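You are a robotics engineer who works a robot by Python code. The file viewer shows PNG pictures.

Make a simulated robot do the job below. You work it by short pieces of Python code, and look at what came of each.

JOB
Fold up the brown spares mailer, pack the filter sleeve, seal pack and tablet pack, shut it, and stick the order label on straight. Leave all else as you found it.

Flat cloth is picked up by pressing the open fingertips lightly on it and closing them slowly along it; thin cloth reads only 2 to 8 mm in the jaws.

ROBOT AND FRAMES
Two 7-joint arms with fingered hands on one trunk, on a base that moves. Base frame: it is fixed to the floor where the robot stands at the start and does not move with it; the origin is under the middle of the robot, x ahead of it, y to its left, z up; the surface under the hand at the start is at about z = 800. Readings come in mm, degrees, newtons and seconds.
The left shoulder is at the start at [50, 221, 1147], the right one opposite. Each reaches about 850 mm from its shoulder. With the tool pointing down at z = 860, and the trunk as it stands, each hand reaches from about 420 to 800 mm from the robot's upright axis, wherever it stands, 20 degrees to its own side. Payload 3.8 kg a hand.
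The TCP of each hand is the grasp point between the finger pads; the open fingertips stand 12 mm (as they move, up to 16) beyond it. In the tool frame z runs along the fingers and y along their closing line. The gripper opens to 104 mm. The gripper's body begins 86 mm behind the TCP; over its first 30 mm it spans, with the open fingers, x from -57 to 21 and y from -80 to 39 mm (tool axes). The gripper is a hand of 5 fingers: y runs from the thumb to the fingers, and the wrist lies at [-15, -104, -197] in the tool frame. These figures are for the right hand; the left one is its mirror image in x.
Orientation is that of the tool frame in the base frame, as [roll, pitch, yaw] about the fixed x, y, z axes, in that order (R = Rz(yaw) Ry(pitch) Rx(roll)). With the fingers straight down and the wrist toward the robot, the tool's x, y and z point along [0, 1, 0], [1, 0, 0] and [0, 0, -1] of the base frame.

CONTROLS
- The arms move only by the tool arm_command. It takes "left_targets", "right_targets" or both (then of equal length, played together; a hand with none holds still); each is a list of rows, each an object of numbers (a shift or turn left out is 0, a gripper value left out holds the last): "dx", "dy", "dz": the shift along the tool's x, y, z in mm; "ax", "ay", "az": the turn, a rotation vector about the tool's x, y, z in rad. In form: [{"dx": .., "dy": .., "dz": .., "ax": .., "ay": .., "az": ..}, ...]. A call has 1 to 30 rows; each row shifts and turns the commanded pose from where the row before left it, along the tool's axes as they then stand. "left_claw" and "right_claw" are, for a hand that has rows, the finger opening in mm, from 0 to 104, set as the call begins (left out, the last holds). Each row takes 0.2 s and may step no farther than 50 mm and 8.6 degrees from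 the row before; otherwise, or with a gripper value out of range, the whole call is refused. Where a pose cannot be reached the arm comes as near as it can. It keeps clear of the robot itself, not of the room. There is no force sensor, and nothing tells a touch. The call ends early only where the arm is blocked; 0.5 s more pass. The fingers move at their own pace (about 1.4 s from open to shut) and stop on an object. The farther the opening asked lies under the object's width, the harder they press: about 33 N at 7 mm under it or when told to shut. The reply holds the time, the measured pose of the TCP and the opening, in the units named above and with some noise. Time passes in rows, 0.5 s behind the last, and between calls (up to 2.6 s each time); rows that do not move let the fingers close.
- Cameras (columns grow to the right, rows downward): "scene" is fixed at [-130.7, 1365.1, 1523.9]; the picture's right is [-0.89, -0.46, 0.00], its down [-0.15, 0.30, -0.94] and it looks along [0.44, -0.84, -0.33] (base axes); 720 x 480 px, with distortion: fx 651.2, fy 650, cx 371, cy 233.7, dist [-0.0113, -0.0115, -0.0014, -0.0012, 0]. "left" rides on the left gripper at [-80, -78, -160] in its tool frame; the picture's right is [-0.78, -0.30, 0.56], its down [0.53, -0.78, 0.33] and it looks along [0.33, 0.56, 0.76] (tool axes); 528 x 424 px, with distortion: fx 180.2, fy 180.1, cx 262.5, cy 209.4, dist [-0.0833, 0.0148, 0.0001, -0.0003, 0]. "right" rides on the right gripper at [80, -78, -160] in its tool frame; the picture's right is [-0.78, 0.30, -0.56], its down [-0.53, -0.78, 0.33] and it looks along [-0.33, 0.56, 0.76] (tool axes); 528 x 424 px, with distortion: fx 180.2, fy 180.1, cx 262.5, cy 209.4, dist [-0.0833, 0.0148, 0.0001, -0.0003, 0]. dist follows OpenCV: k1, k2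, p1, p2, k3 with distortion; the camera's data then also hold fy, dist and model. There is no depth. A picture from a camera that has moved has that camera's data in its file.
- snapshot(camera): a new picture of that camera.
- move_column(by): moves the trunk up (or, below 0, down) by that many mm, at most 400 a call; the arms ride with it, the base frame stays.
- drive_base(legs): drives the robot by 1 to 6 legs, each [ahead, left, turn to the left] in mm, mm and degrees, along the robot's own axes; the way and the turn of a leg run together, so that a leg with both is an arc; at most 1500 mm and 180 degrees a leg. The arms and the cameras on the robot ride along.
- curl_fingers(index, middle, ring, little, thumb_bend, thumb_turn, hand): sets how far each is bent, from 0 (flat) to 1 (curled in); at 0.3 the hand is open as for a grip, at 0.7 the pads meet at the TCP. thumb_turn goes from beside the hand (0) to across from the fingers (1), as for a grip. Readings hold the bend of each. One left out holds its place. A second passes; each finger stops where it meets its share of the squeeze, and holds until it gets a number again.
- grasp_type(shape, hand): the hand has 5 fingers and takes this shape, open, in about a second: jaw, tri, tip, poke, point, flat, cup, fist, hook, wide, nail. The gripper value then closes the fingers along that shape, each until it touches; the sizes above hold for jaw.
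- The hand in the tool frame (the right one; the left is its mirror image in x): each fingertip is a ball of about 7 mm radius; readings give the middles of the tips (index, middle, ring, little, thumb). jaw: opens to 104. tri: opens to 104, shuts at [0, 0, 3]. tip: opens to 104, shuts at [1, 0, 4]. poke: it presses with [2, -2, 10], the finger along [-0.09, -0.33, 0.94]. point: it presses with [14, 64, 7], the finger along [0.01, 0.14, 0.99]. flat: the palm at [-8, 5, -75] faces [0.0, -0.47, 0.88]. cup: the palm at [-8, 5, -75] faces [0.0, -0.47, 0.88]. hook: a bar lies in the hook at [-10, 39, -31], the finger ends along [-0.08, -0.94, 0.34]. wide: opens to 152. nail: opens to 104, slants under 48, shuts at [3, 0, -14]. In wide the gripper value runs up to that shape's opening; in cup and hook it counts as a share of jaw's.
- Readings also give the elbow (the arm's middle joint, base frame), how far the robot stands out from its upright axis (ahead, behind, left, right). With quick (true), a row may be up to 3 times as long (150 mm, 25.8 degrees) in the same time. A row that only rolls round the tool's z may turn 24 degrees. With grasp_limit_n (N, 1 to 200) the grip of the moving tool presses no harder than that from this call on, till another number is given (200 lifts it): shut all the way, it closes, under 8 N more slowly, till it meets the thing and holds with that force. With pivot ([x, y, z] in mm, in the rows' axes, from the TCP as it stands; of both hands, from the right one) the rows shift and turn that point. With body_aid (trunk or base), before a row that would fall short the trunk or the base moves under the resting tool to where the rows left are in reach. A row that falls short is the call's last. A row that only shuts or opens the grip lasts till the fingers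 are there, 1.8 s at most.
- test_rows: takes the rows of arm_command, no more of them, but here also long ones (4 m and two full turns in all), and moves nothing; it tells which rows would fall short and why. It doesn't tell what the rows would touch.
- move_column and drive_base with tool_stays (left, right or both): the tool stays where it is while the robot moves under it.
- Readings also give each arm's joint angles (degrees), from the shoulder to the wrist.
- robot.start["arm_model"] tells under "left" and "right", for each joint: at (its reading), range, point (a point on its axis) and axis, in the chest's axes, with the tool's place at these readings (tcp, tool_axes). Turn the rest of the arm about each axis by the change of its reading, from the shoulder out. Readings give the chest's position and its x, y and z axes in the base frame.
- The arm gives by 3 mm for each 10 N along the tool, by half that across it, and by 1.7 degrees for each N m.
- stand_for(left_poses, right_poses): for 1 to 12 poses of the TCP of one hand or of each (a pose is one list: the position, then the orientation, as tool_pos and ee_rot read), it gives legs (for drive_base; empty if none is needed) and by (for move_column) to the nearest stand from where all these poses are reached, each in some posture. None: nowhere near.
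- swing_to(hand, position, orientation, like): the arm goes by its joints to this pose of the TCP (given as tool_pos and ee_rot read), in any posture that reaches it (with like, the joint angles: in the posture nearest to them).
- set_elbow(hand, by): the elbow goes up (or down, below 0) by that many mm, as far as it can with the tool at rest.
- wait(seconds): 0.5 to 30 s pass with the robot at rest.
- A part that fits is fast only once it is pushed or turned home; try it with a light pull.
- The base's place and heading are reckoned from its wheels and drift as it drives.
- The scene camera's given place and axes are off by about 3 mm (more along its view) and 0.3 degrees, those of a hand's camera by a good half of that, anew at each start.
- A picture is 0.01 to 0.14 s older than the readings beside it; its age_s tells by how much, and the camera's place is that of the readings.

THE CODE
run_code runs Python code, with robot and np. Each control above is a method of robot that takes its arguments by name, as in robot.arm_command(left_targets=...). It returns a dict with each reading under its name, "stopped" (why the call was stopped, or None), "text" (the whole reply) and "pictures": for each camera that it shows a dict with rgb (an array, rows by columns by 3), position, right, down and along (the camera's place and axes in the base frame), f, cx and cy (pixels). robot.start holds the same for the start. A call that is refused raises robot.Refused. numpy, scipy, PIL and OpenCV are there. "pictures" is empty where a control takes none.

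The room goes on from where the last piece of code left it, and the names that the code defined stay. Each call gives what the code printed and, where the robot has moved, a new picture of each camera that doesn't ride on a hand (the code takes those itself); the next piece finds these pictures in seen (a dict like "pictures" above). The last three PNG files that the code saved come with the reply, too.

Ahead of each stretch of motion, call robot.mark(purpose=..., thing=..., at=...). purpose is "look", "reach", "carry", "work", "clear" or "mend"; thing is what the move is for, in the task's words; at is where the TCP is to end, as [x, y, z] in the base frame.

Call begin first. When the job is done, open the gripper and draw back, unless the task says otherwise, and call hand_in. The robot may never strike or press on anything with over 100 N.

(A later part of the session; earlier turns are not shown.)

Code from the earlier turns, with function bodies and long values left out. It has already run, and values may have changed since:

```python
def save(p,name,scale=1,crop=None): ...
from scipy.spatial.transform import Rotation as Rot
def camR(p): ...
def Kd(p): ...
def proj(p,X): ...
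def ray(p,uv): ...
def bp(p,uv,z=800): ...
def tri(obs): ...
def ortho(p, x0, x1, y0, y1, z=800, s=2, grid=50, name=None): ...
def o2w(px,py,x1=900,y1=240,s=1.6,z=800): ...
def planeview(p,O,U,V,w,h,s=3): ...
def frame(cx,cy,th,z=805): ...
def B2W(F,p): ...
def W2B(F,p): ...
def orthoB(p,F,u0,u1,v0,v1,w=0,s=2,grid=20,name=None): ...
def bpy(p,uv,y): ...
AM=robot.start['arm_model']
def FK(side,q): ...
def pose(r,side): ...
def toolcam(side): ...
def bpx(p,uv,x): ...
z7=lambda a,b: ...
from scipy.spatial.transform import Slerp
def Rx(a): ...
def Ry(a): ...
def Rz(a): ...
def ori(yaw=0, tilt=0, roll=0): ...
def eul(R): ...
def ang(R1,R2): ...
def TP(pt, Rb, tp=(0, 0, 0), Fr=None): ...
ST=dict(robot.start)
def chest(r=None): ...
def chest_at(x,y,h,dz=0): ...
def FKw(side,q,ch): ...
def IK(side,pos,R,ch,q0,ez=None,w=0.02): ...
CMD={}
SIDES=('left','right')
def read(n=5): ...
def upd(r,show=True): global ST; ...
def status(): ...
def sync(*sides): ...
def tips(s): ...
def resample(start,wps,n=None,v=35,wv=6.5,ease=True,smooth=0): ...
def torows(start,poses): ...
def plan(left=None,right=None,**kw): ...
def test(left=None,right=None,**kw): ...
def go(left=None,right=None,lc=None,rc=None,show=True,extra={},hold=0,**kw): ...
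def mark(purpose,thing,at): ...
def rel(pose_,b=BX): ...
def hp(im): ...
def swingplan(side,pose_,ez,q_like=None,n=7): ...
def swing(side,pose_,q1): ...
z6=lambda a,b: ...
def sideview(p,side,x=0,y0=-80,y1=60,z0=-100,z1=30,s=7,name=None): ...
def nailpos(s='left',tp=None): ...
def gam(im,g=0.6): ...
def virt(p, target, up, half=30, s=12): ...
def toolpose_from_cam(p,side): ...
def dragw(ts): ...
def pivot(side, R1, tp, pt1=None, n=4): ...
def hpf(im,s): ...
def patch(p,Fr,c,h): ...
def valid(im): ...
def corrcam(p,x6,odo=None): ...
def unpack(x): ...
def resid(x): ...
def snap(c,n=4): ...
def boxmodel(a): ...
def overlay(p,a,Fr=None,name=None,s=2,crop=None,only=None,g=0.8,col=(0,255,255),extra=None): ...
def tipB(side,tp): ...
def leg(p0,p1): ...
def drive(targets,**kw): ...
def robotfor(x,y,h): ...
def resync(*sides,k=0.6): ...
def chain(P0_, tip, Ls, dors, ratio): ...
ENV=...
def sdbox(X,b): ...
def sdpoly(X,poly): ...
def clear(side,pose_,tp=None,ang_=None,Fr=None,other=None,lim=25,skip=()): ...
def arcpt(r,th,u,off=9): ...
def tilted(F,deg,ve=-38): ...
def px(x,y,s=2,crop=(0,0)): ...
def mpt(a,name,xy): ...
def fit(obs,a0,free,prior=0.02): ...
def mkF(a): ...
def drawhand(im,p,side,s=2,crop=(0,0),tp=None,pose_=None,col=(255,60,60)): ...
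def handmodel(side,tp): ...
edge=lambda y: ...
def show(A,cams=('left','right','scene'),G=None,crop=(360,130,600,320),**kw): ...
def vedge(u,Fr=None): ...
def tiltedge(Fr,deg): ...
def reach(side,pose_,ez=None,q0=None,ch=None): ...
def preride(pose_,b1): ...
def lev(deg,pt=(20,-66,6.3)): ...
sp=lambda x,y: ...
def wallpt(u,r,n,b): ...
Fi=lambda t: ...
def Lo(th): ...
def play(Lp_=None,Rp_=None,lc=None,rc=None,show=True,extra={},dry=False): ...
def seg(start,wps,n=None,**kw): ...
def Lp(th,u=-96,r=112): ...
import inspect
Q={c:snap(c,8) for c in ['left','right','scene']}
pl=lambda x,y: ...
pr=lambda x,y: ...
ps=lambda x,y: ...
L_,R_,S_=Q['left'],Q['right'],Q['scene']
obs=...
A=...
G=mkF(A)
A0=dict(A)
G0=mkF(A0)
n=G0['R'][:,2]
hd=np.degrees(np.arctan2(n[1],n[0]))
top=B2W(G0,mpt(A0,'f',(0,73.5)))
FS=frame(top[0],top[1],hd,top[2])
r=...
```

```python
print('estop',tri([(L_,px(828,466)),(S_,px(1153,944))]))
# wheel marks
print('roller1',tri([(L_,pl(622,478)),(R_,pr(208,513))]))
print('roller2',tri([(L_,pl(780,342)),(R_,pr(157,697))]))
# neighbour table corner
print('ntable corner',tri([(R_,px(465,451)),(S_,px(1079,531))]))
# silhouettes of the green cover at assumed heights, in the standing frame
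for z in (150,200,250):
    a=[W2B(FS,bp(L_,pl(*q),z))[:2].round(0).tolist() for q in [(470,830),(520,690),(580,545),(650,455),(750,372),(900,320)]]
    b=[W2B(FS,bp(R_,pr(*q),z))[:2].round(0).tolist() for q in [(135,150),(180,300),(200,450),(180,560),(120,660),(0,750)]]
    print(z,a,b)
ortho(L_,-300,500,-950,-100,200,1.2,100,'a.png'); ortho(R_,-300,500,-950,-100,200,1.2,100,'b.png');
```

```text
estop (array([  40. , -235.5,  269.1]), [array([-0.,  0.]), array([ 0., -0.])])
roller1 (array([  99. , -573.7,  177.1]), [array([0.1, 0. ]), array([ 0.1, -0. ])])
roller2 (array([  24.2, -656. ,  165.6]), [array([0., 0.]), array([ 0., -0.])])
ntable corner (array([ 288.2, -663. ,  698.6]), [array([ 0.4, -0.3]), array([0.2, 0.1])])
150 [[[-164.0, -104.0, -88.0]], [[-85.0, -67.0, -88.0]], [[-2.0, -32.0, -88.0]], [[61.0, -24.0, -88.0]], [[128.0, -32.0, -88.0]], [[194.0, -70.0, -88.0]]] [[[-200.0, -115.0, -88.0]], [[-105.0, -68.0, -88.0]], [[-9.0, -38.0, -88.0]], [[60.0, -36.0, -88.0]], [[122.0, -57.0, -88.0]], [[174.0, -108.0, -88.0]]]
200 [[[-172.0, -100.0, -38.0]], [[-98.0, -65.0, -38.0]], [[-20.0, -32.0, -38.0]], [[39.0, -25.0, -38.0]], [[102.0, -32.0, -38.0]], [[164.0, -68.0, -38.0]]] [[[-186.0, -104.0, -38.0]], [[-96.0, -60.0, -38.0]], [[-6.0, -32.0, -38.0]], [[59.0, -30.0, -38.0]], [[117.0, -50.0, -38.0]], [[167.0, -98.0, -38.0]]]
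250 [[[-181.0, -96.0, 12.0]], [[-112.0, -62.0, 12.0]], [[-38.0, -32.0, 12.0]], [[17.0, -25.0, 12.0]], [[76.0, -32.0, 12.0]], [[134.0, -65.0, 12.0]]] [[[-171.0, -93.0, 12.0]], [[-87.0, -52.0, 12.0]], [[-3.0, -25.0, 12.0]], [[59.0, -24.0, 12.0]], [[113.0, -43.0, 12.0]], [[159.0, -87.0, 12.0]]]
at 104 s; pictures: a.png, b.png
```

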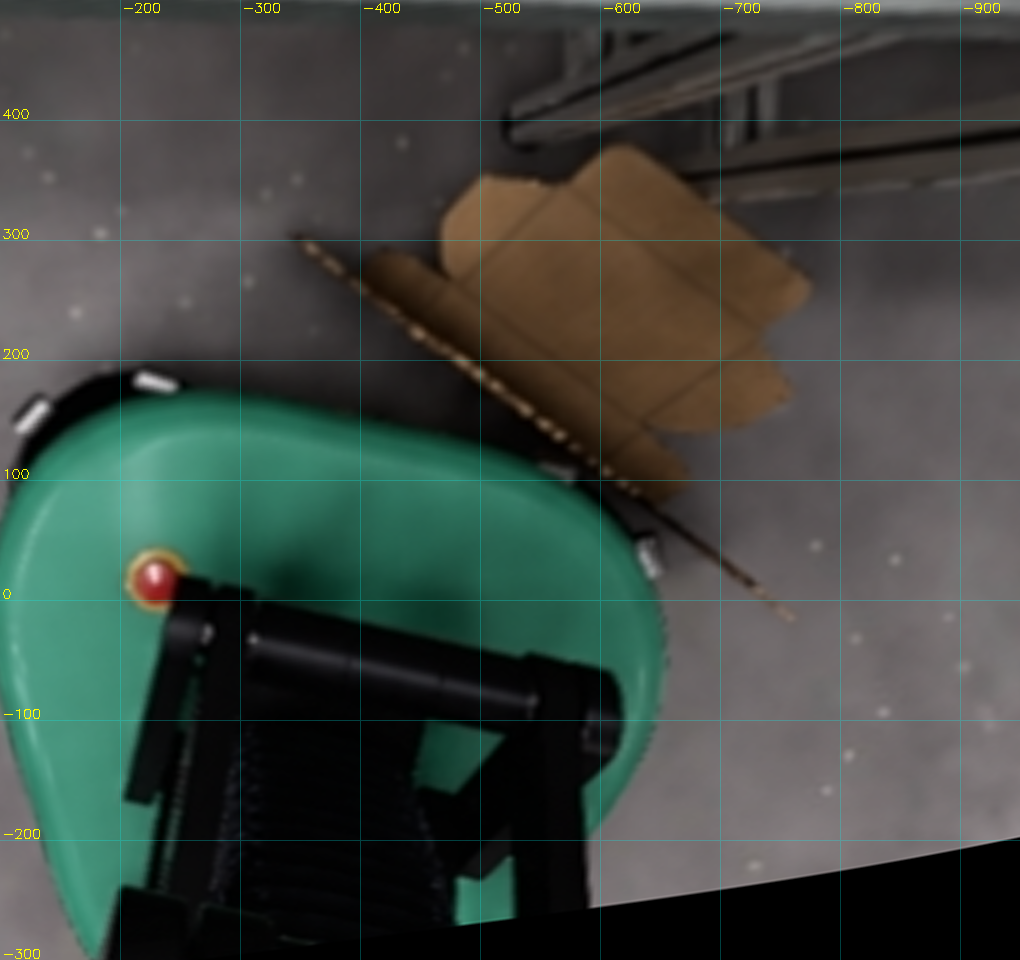

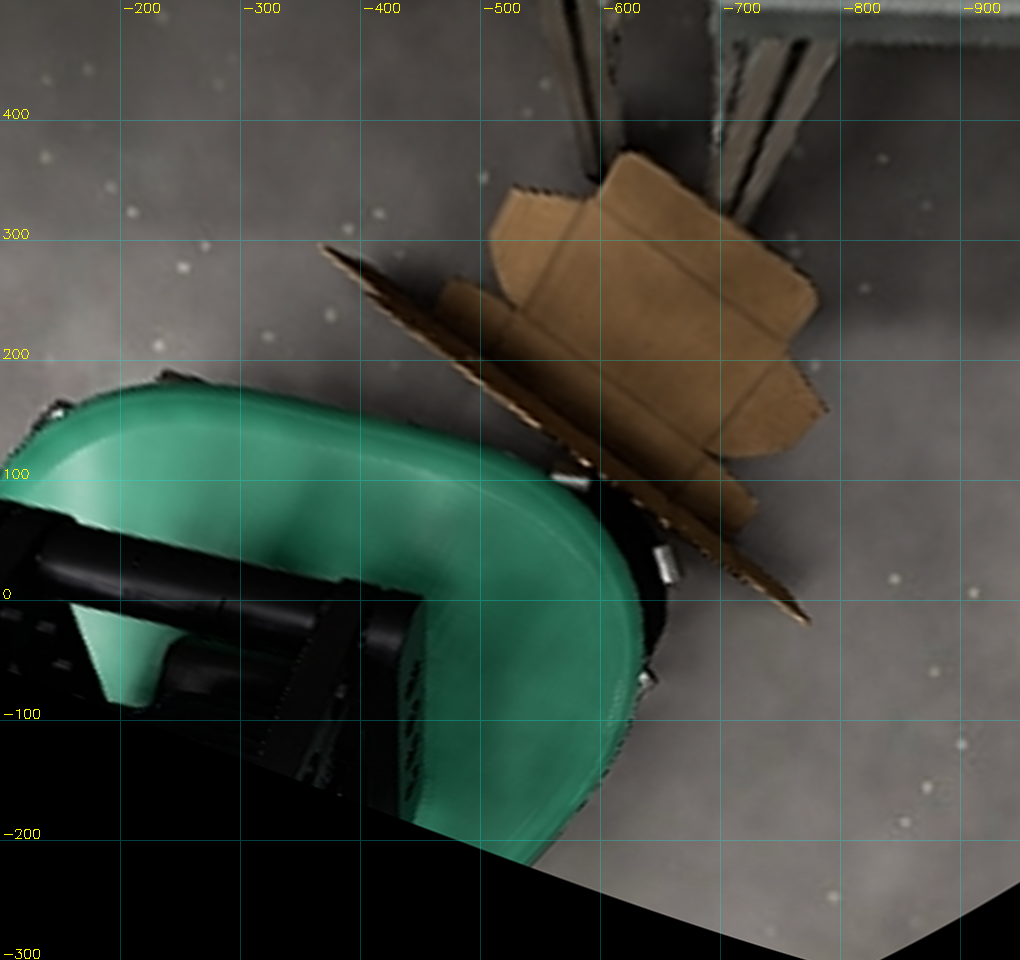

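```python
ENV['ntable']=((288+400,-663-450,686),(400,450,13),-1.4)
sync()
for s in SIDES:
    p,R=CMD[s]; print(s,p,eul(R),R.round(2).tolist(),'wrist',p+R@[-15 if s=='right' else 15,-104,-197])
Rg=ori(0,-15,15)
GR=lambda u,v,w,R_=Rg:TP((u,v,w),R_,Fr=FS)
pL,RL=CMD['left']
Lw=[(pL+[-5,10,60],RL),(np.array([370,-170,1080.]),RL)]
pR,RR=CMD['right']
Rw=[(np.array([190,-690,770.]),Slerp([0,1],Rot.from_matrix([RR,GR(0,0,0)[1]]))(0.45).as_matrix()),GR(40,30,330)]
print(Rw[-1][0]); 
for P in Lw: print(reach('left',P))
for P in Rw: print(reach('right',P,900), clear('right',P,robot.start['right_fingertips'],lim=80))
test(Lw,Rw)
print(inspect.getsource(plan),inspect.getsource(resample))
```

```text
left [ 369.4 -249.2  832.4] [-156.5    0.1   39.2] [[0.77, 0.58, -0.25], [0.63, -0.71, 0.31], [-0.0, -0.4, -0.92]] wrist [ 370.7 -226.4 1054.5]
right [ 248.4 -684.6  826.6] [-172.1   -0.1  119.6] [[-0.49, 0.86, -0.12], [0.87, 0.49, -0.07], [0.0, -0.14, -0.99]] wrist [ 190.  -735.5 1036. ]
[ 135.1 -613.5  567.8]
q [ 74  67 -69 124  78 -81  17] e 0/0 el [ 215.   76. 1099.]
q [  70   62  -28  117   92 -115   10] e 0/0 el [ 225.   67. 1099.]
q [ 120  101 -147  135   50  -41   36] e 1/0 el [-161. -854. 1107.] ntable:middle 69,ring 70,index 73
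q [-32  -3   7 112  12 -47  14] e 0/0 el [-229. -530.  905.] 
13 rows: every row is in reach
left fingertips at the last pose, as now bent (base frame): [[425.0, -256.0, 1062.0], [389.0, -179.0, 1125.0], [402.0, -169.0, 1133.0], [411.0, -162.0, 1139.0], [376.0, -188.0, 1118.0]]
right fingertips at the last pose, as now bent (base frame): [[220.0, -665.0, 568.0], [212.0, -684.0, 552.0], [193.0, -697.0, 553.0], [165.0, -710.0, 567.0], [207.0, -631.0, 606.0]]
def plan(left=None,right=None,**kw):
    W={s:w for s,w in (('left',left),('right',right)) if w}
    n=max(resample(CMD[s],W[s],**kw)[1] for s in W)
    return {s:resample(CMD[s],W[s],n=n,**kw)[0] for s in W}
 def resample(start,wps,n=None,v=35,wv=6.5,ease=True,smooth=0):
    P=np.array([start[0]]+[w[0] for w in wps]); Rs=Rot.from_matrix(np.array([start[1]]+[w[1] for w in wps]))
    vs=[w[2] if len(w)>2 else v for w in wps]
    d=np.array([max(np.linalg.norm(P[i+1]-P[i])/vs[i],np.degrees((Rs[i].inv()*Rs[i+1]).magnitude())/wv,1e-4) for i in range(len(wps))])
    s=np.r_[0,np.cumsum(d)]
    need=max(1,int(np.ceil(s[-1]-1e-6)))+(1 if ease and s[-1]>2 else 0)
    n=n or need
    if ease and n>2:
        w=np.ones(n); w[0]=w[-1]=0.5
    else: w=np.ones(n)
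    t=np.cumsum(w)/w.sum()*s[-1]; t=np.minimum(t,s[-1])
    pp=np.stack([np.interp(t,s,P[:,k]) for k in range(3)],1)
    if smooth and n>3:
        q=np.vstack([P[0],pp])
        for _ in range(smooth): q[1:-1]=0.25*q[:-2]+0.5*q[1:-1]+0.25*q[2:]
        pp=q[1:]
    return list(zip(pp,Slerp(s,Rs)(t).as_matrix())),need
at 104 s; pictures: scene
```

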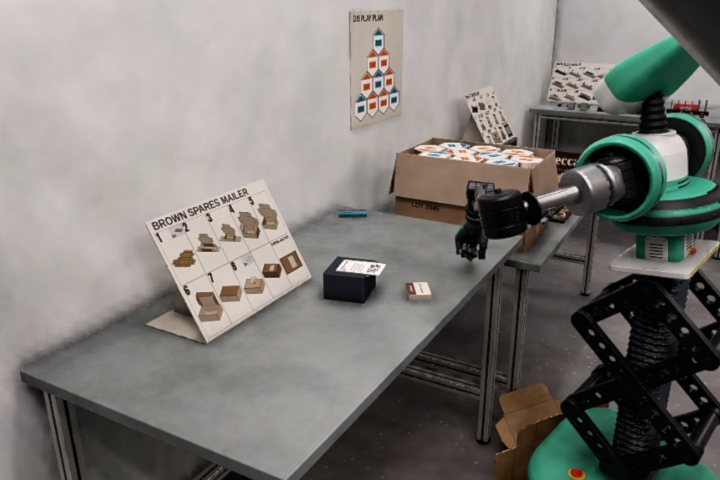

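```python
mark('mend','brown spares mailer',GR(25,15,-40)[0])
upd(robot.grasp_type(shape='jaw',hand='right'),False); sync()
pL,RL=CMD['left']
RL2=Rot.from_rotvec(RL[:,0]*np.radians(-20)).as_matrix()@RL
print(RL2.round(2), reach('left',(np.array([380,-200,1075.]),RL2)))
Lw=[(pL+[-5,10,60],RL),(np.array([380,-200,1075.]),RL2)]
Rw=[(np.array([185,-680,750.]),Slerp([0,1],Rot.from_matrix([CMD['right'][1],GR(0,0,0)[1]]))(0.45).as_matrix()),GR(35,25,330)]
go(Lw,Rw,rc=44,smooth=1)
print(ST['right_fingertips'])
```

```text
[[ 0.8  0.6 -0.1]
 [ 0.6 -0.8  0.1]
 [-0.  -0.1 -1. ]] q [ 53  73 -15 126  94 -90   8] e 0/0 el [ 174.  105. 1100.]
left box [-226.1  -75.1  273.1] err [0.3 2.2 1.1] aerr [ 0.1 -0.1 -0.1] w 85.5 elbow [149.5, 123.2, 1155.8] q [ 93.  84. -60. 126. 102. -78.   6.]
right box [ 184.6 -317.2 -233.4] err [1.  0.2 1.8] aerr [ 0.2 -0.  -0.2] w 44.3 elbow [-46.6, -839.3, 1016.4] q [  41.   64. -106.  113.  -11.  -46.  133.]
[[6.3, 29.2, 4.3], [-11.6, 28.9, 4.7], [-27.7, 30.3, 0.3], [-41.2, 31.3, -12.3], [0.0, -30.2, 3.0]]
at 108 s; pictures: scene
```

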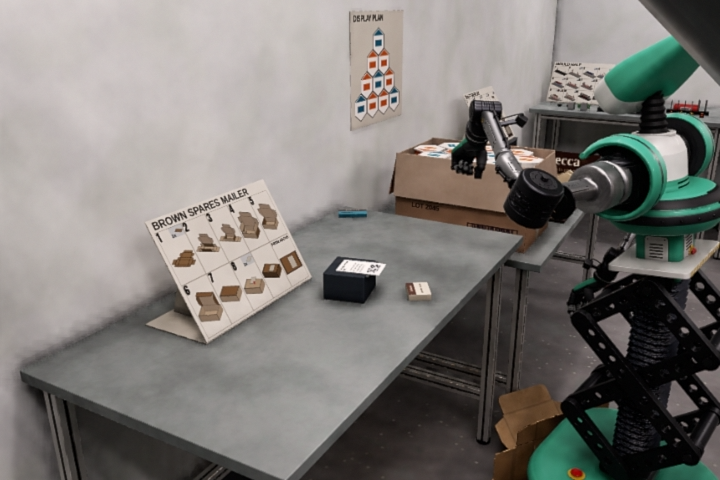

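```python
upd(robot.move_column(by=-205),False); sync(); status()
Q={c:snap(c,4) for c in ['left','right','scene']}
overlay(Q['left'],A0,G0,'a.png'); overlay(Q['right'],A0,G0,'b.png');
print(ST['chest position'],ST['trunk travel left (down, up)'])
test(right=[GR(25,14,20),GR(25,14,-12),GR(22,25,-45)],v=25)
```

```text
left box [-226.3  -76.6   69. ] err [0. 0. 0.] aerr [0. 0. 0.] w 85.5 elbow [146.1, 118.7, 951.0] q [ 85. 104. -18. 137. 122. -76.   6.]
right box [ 185.2 -317.1 -440.6] err [0. 0. 0.] aerr [0. 0. 0.] w 44.3 elbow [-81.8, -847.7, 777.6] q [ -2.  70. -51. 128. -24. -49. 121.]
[37.6, -374.8, 914.7] [-20.0, 436.0]
8 rows: right hand would fall short: row 5, 6, 7, 8 (row 5: the arm would meet the robot's body; short by 18.0 mm and 0.0 degrees; no clear posture reaches the last pose from here; it does with the base 0.0 mm ahead and 100.0 to the left; with body_aid the robot looks for a place from which the rows are in reach)
right fingertips at the last pose, as now bent (base frame): [[167.0, -604.0, 183.0], [157.0, -617.0, 178.0], [149.0, -632.0, 178.0], [142.0, -648.0, 184.0], [116.0, -578.0, 197.0]]
at 111 s; pictures: scene, a.png, b.png
```

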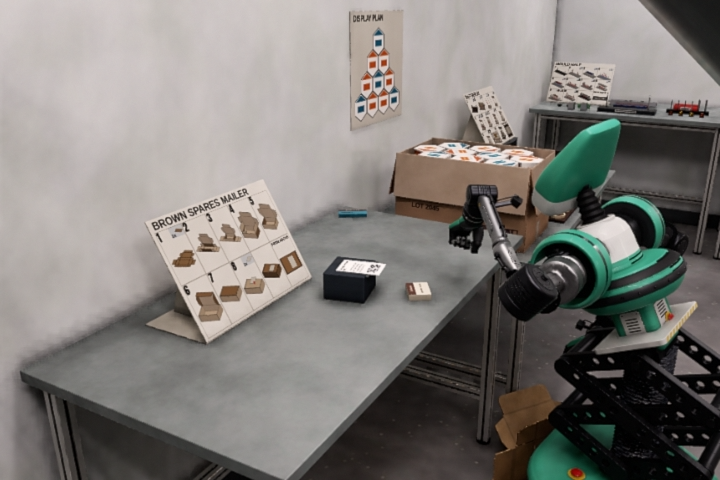

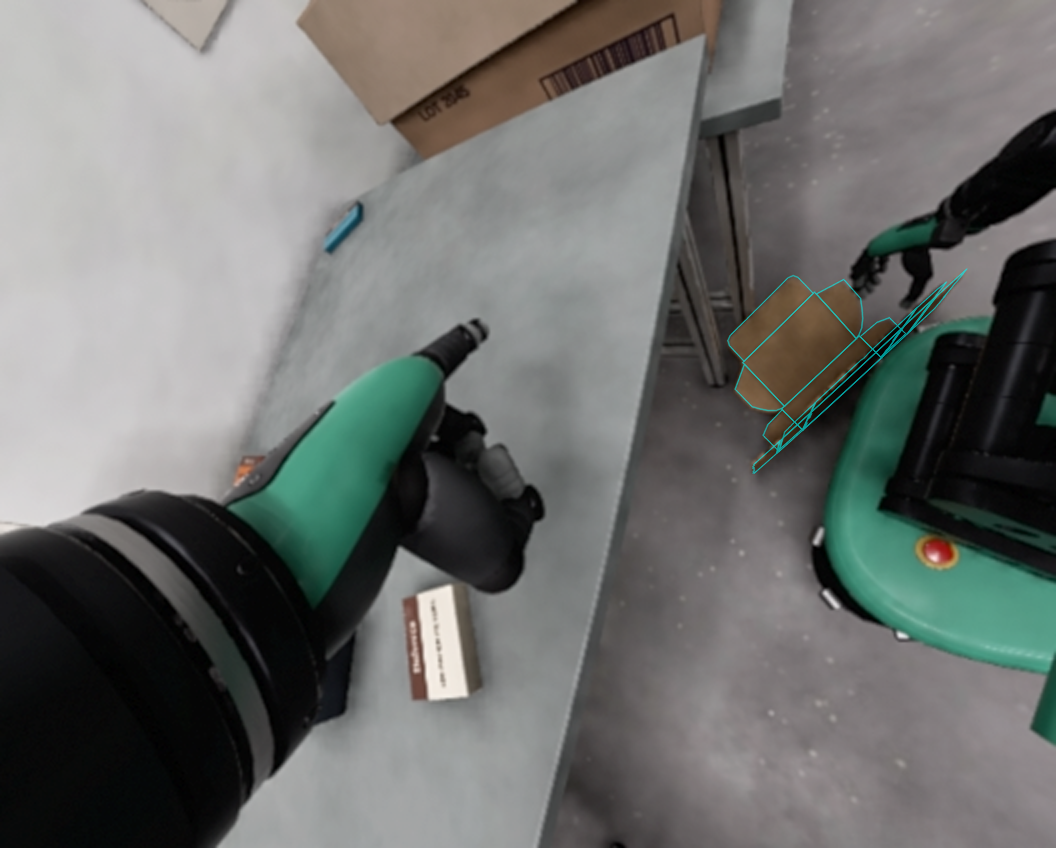

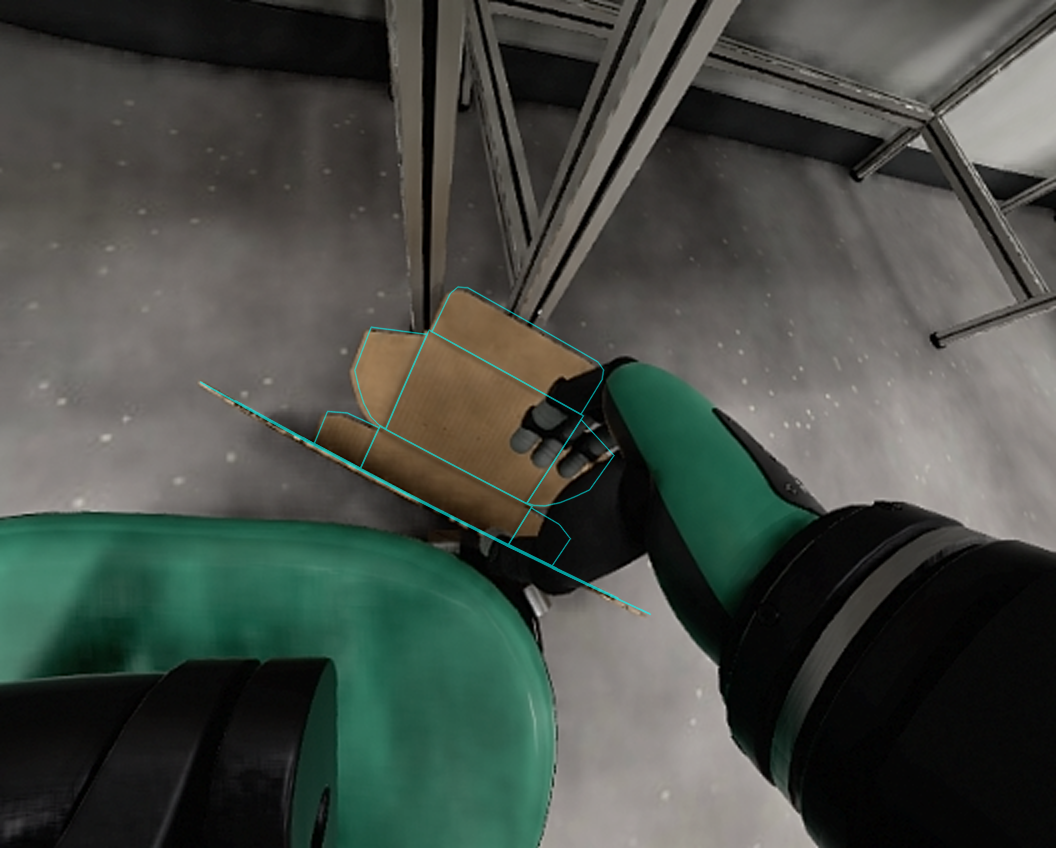

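```python
def tr(side,wps):
    pl_=[w[:2] for w in wps]
    t=robot.test_rows(**{side+'_targets':torows(CMD[side],pl_)})['text']; return t.split('\n')[0]
for u in (-10,25,60):
  for tilt,roll in ((-15,15),(-30,15),(-15,35)):
    R_g=ori(0,tilt,roll); out=[]
    for v,w in ((14,-10),(25,-20),(35,-40),(50,-45)):
        t=tr('right',[GR(u,v,60,R_g),GR(u,v,w,R_g)])
        out.append('ok' if 'every row' in t else t[t.find('(row'):][:75])
    print(u,tilt,roll,out)
```

```text
-10 -15 15 ["(row 2: the arm would meet the robot's body; short by 41.0 mm and 0.0 degre", "(row 2: the arm would meet the robot's body; short by 50.0 mm and 0.0 degre", "(row 2: the arm would meet the robot's body; short by 70.0 mm and 0.0 degre", 'ok']
-10 -30 15 ["(row 2: the arm would meet the robot's body; short by 32.0 mm and 0.0 degre", "(row 2: the arm would meet the robot's body; short by 43.0 mm and 0.0 degre", "(row 2: the arm would meet the robot's body; short by 60.0 mm and 0.0 degre", 'ok']
-10 -15 35 ["(row 2: the arm would meet the robot's body; short by 42.0 mm and 0.0 degre", "(row 2: the arm would meet the robot's body; short by 52.0 mm and 0.0 degre", "(row 2: the arm would meet the robot's body; short by 71.0 mm and 0.0 degre", 'ok']
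25 -15 15 ["(row 2: the arm would meet the robot's body; short by 41.0 mm and 0.0 degre", "(row 2: the arm would meet the robot's body; short by 50.0 mm and 0.0 degre", "(row 2: the arm would meet the robot's body; short by 45.0 mm and 0.0 degre", 'ok']
25 -30 15 ["(row 2: the arm would meet the robot's body; short by 34.0 mm and 0.0 degre", "(row 2: the arm would meet the robot's body; short by 43.0 mm and 0.0 degre", 'ok', 'ok']
25 -15 35 ['(row 2: joint 7 at its end (1 is at the shoulder); short by 44.0 mm and 0.0', '(row 2: joint 7 at its end (1 is at the shoulder); short by 53.0 mm and 0.0', "(row 2: the arm would meet the robot's body; short by 59.0 mm and 0.0 degre", 'ok']
60 -15 15 ["(row 2: the arm would meet the robot's body; short by 41.0 mm and 0.0 degre", "(row 2: the arm would meet the robot's body; short by 19.0 mm and 0.0 degre", 'ok', 'ok']
60 -30 15 ["(row 2: the arm would meet the robot's body; short by 32.0 mm and 0.0 degre", 'ok', 'ok', 'ok']
60 -15 35 ["(row 2: the arm would meet the robot's body; short by 42.0 mm and 0.0 degre", "(row 2: the arm would meet the robot's body; short by 17.0 mm and 0.0 degre", 'ok', 'ok']
at 111 s; pictures: scene
```

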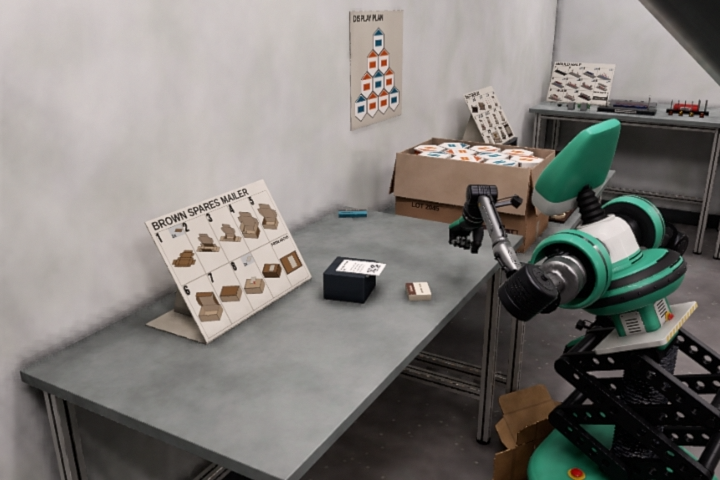

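```python
for u in (-100,-70,-45,75,90,105):
  for tilt,roll in ((-15,15),(-30,15),(-30,0)):
    R_g=ori(0,tilt,roll); out=[]
    for v,w in ((12,-15),(17,-15),(17,-35),(25,-40)):
        t=tr('right',[GR(u,v,60,R_g),GR(u,v,w,R_g)])
        out.append('ok' if 'every row' in t else t[t.find('(row')+8:][:12]+t[t.find('short by'):][8:14])
    print(u,tilt,roll,out)
```

```text
-100 -15 15 ['the arm woul 47.0 ', 'the arm woul 47.0 ', 'the arm woul 67.0 ', 'the arm woul 72.0 ']
-100 -30 15 ['the arm woul 39.0 ', 'the arm woul 39.0 ', 'the arm woul 60.0 ', 'the arm woul 64.0 ']
-100 -30 0 ['the arm woul 39.0 ', 'the arm woul 39.0 ', 'the arm woul 58.0 ', 'the arm woul 65.0 ']
-70 -15 15 ['the arm woul 46.0 ', 'the arm woul 46.0 ', 'the arm woul 65.0 ', 'the arm woul 71.0 ']
-70 -30 15 ['the arm woul 39.0 ', 'the arm woul 39.0 ', 'the arm woul 58.0 ', 'the arm woul 64.0 ']
-70 -30 0 ['the arm woul 39.0 ', 'the arm woul 39.0 ', 'the arm woul 56.0 ', 'the arm woul 63.0 ']
-45 -15 15 ['the arm woul 46.0 ', 'the arm woul 46.0 ', 'the arm woul 65.0 ', 'the arm woul 71.0 ']
-45 -30 15 ['the arm woul 39.0 ', 'the arm woul 39.0 ', 'the arm woul 58.0 ', 'the arm woul 64.0 ']
-45 -30 0 ['the arm woul 39.0 ', 'the arm woul 39.0 ', 'the arm woul 58.0 ', 'the arm woul 63.0 ']
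75 -15 15 ['the arm woul 44.0 ', 'the arm woul 39.0 ', 'the arm woul 58.0 ', 'ok']
75 -30 15 ['the arm woul 34.0 ', 'ok', 'ok', 'ok']
75 -30 0 ['the arm woul 37.0 ', 'the arm woul 26.0 ', 'the arm woul 42.0 ', 'ok']
90 -15 15 ['ok', 'ok', 'ok', 'ok']
90 -30 15 ['ok', 'ok', 'ok', 'ok']
90 -30 0 ['ok', 'ok', 'ok', 'ok']
105 -15 15 ['ok', 'ok', 'ok', 'ok']
105 -30 15 ['ok', 'ok', 'ok', 'ok']
105 -30 0 ['ok', 'ok', 'ok', 'ok']
at 111 s; pictures: scene
```

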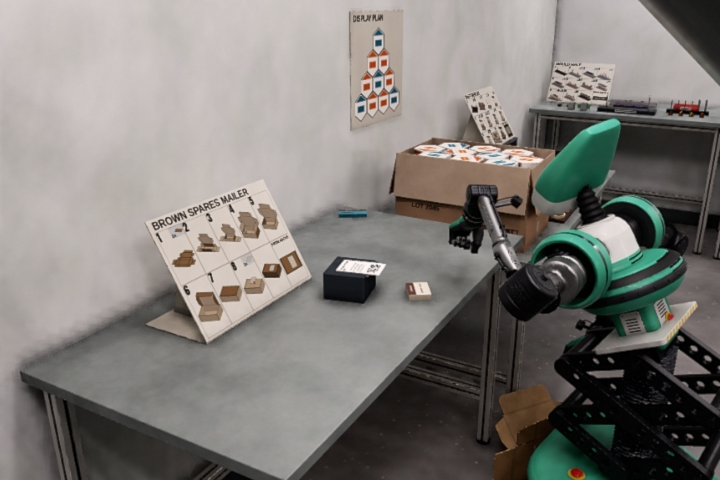

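```python
wps=[GR(85,15,45),GR(92,14,15)+(25,),GR(92,14,-15)+(18,),GR(72,32,-30)+(18,),GR(30,46,-44)+(18,)]
pl_=plan(None,wps)['right']; t=robot.test_rows(right_targets=torows(CMD['right'],pl_))['text']; print(len(pl_),t)
if 'every row' in t:
    go(right=wps)
    Q={c:snap(c,3) for c in ['left','right']}
    overlay(Q['left'],A0,G0,'a.png',5,(350,90,500,250)); overlay(Q['right'],A0,G0,'b.png');
```

```text
11 every row is in reach
right fingertips at the last pose, as now bent (base frame): [[179.0, -624.0, 184.0], [169.0, -637.0, 179.0], [161.0, -651.0, 178.0], [154.0, -668.0, 185.0], [128.0, -597.0, 198.0]]
left box [-226.6  -76.5   67. ] err [-0.3  0.1 -2. ] aerr [-0.3 -0.1 -0.1] w 85.5 elbow [147.5, 118.4, 954.0] q [ 85. 104. -19. 137. 122. -76.   5.]
right box [ 191.5 -298.2 -611.1] err [-0.6 -0.6 -1.9] aerr [-0.1  0.4 -0.1] w 45.0 elbow [-65.5, -767.7, 673.9] q [ 12.  43. -56.  84. -33. -28. 122.]
at 114 s; pictures: scene, a.png, b.png
```

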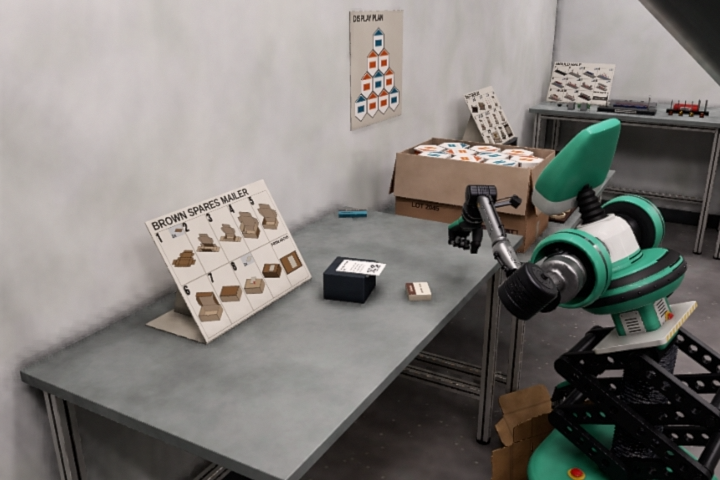

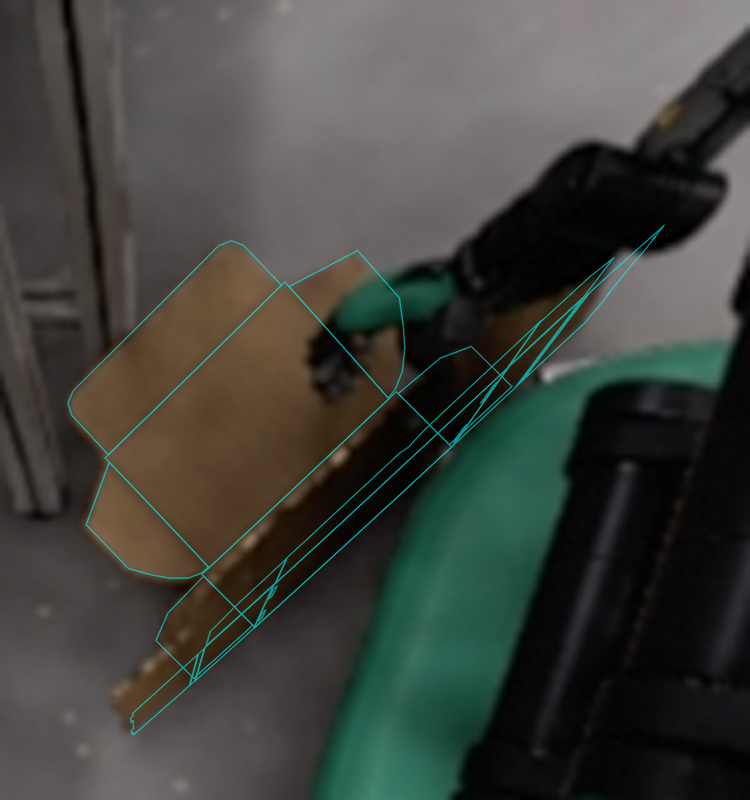

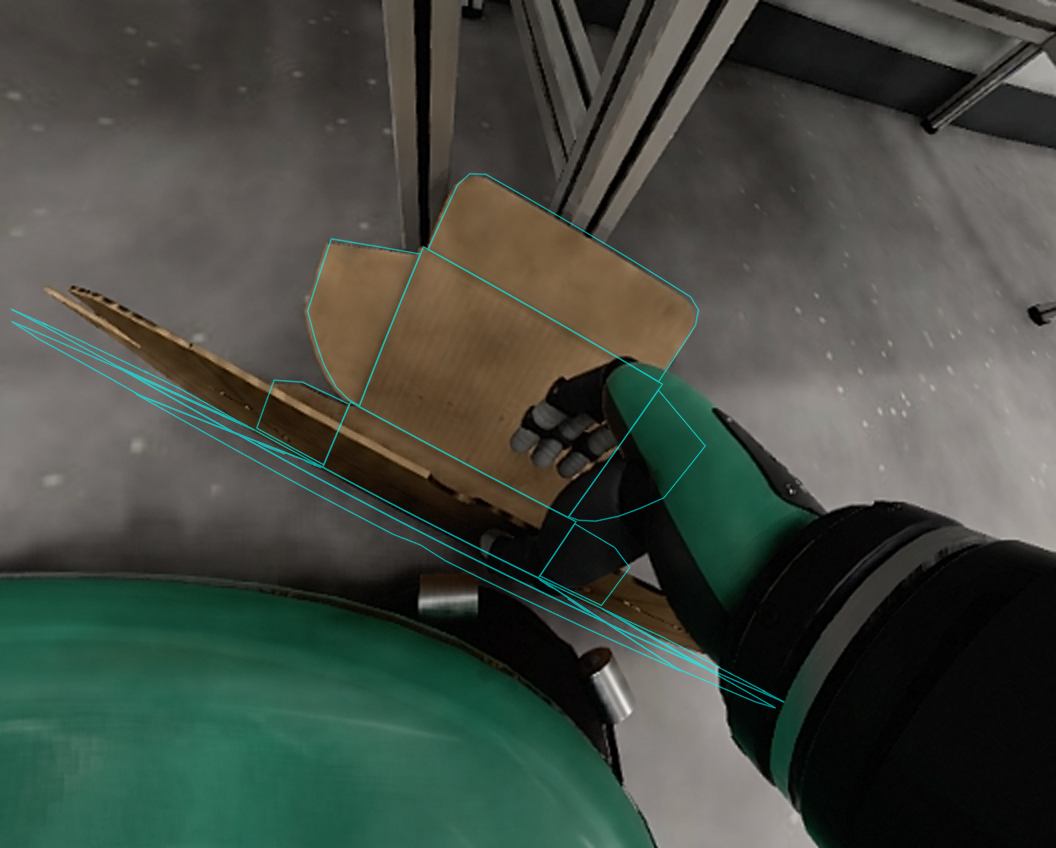

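```python
play(None,[CMD['right']],rc=0,show=False)
print(ST['right_width'],ST['right_fingertips'])
Pa=snap('right',3)
go(right=[GR(30,46,16)],v=20)
print(ST['right_fingertips'])
Q={c:snap(c,3) for c in ['left','right']}
save(gam(Pa['rgb'],0.7),'a.png',2); save(gam(Q['right']['rgb'],0.7),'b.png',2); overlay(Q['left'],A0,G0,'c.png',5,(350,90,500,250));
```

```text
0.4 [[6.1, 0.8, 2.6], [-10.9, 0.1, 3.0], [-28.5, -1.4, -0.1], [-42.0, 2.0, -12.0], [0.4, -11.4, -0.2]]
left box [-226.4  -76.4   66.6] err [-0.1  0.2 -2.4] aerr [-0.3 -0.1 -0.1] w 85.5 elbow [147.5, 118.4, 954.0] q [ 85. 104. -19. 137. 122. -76.   5.]
right box [ 188.4 -299.  -549.8] err [-3.7 -1.5 -0.6] aerr [-0.1  0.1 -0.1] w 0.4 elbow [-74.0, -800.6, 707.5] q [  9.  53. -57. 101. -26. -37. 119.]
[[6.1, 0.8, 2.6], [-8.6, -1.2, 3.1], [-27.4, -2.4, -1.0], [-42.0, 2.0, -12.0], [2.6, -10.5, 1.3]]
at 118 s; pictures: scene, a.png, b.png, c.png
```

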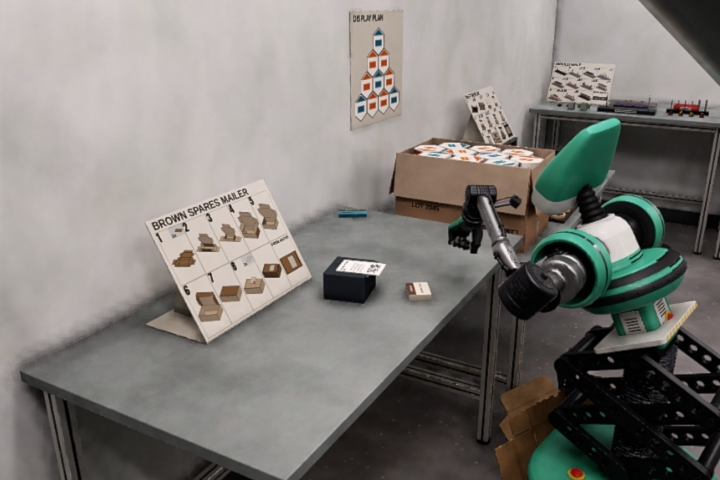

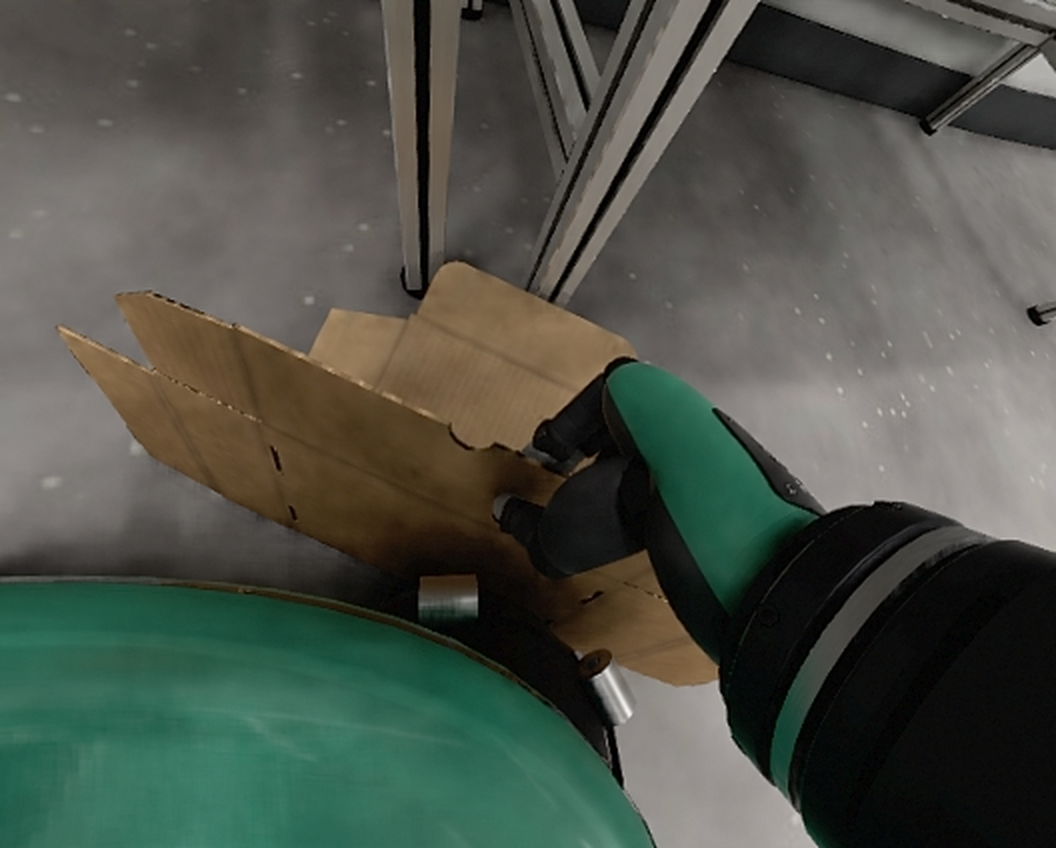

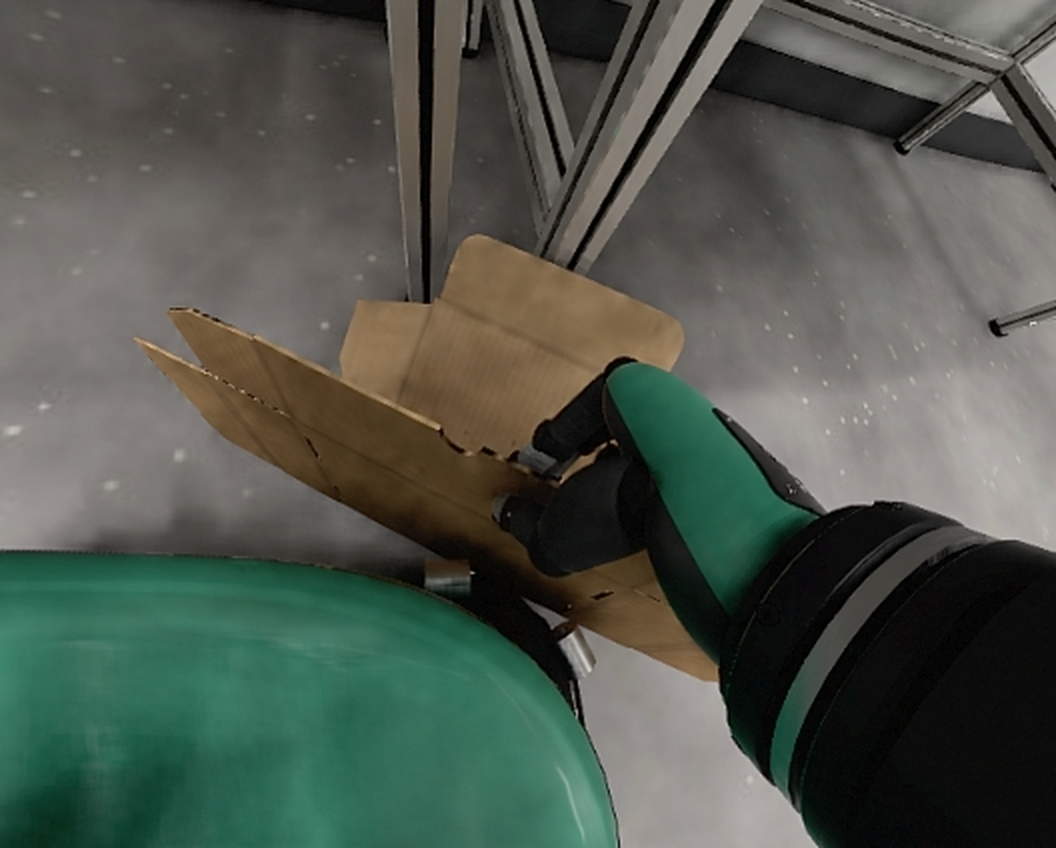

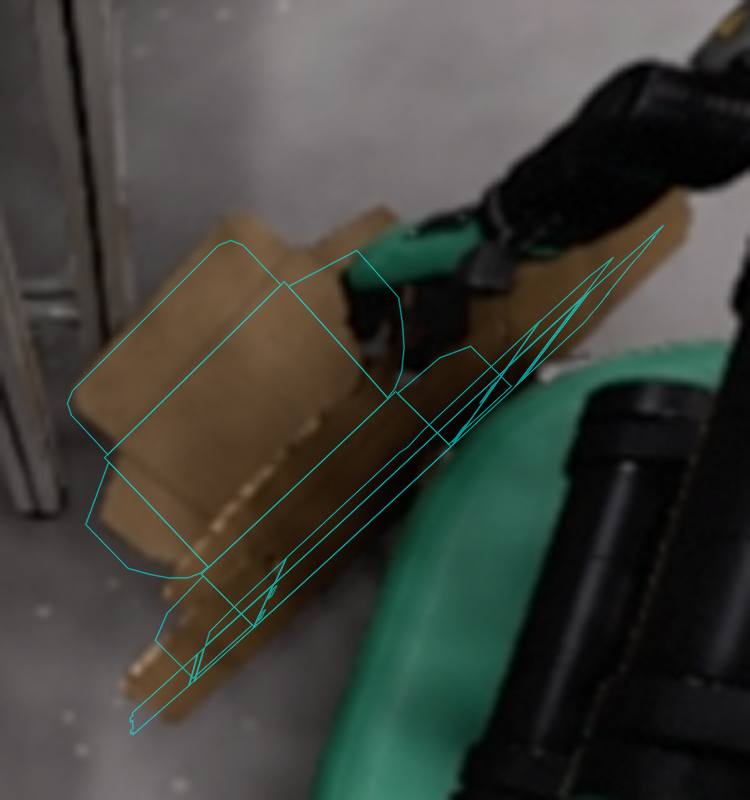

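```python
Pb=Q['right']; Q={c:snap(c,4) for c in ['left','right','scene']}
save(gam(Pa['rgb'],0.6),'a.png',4,(20,110,370,350)); save(gam(Q['right']['rgb'],0.6),'b.png',4,(20,110,370,350)); save(gam(Q['scene']['rgb'],0.6),'c.png',8,(470,360,620,480))
print(np.abs(Pb['rgb'].astype(int)-Q['right']['rgb']).mean())
```

```text
2.4818899490184867
at 118 s; pictures: a.png, b.png, c.png
```

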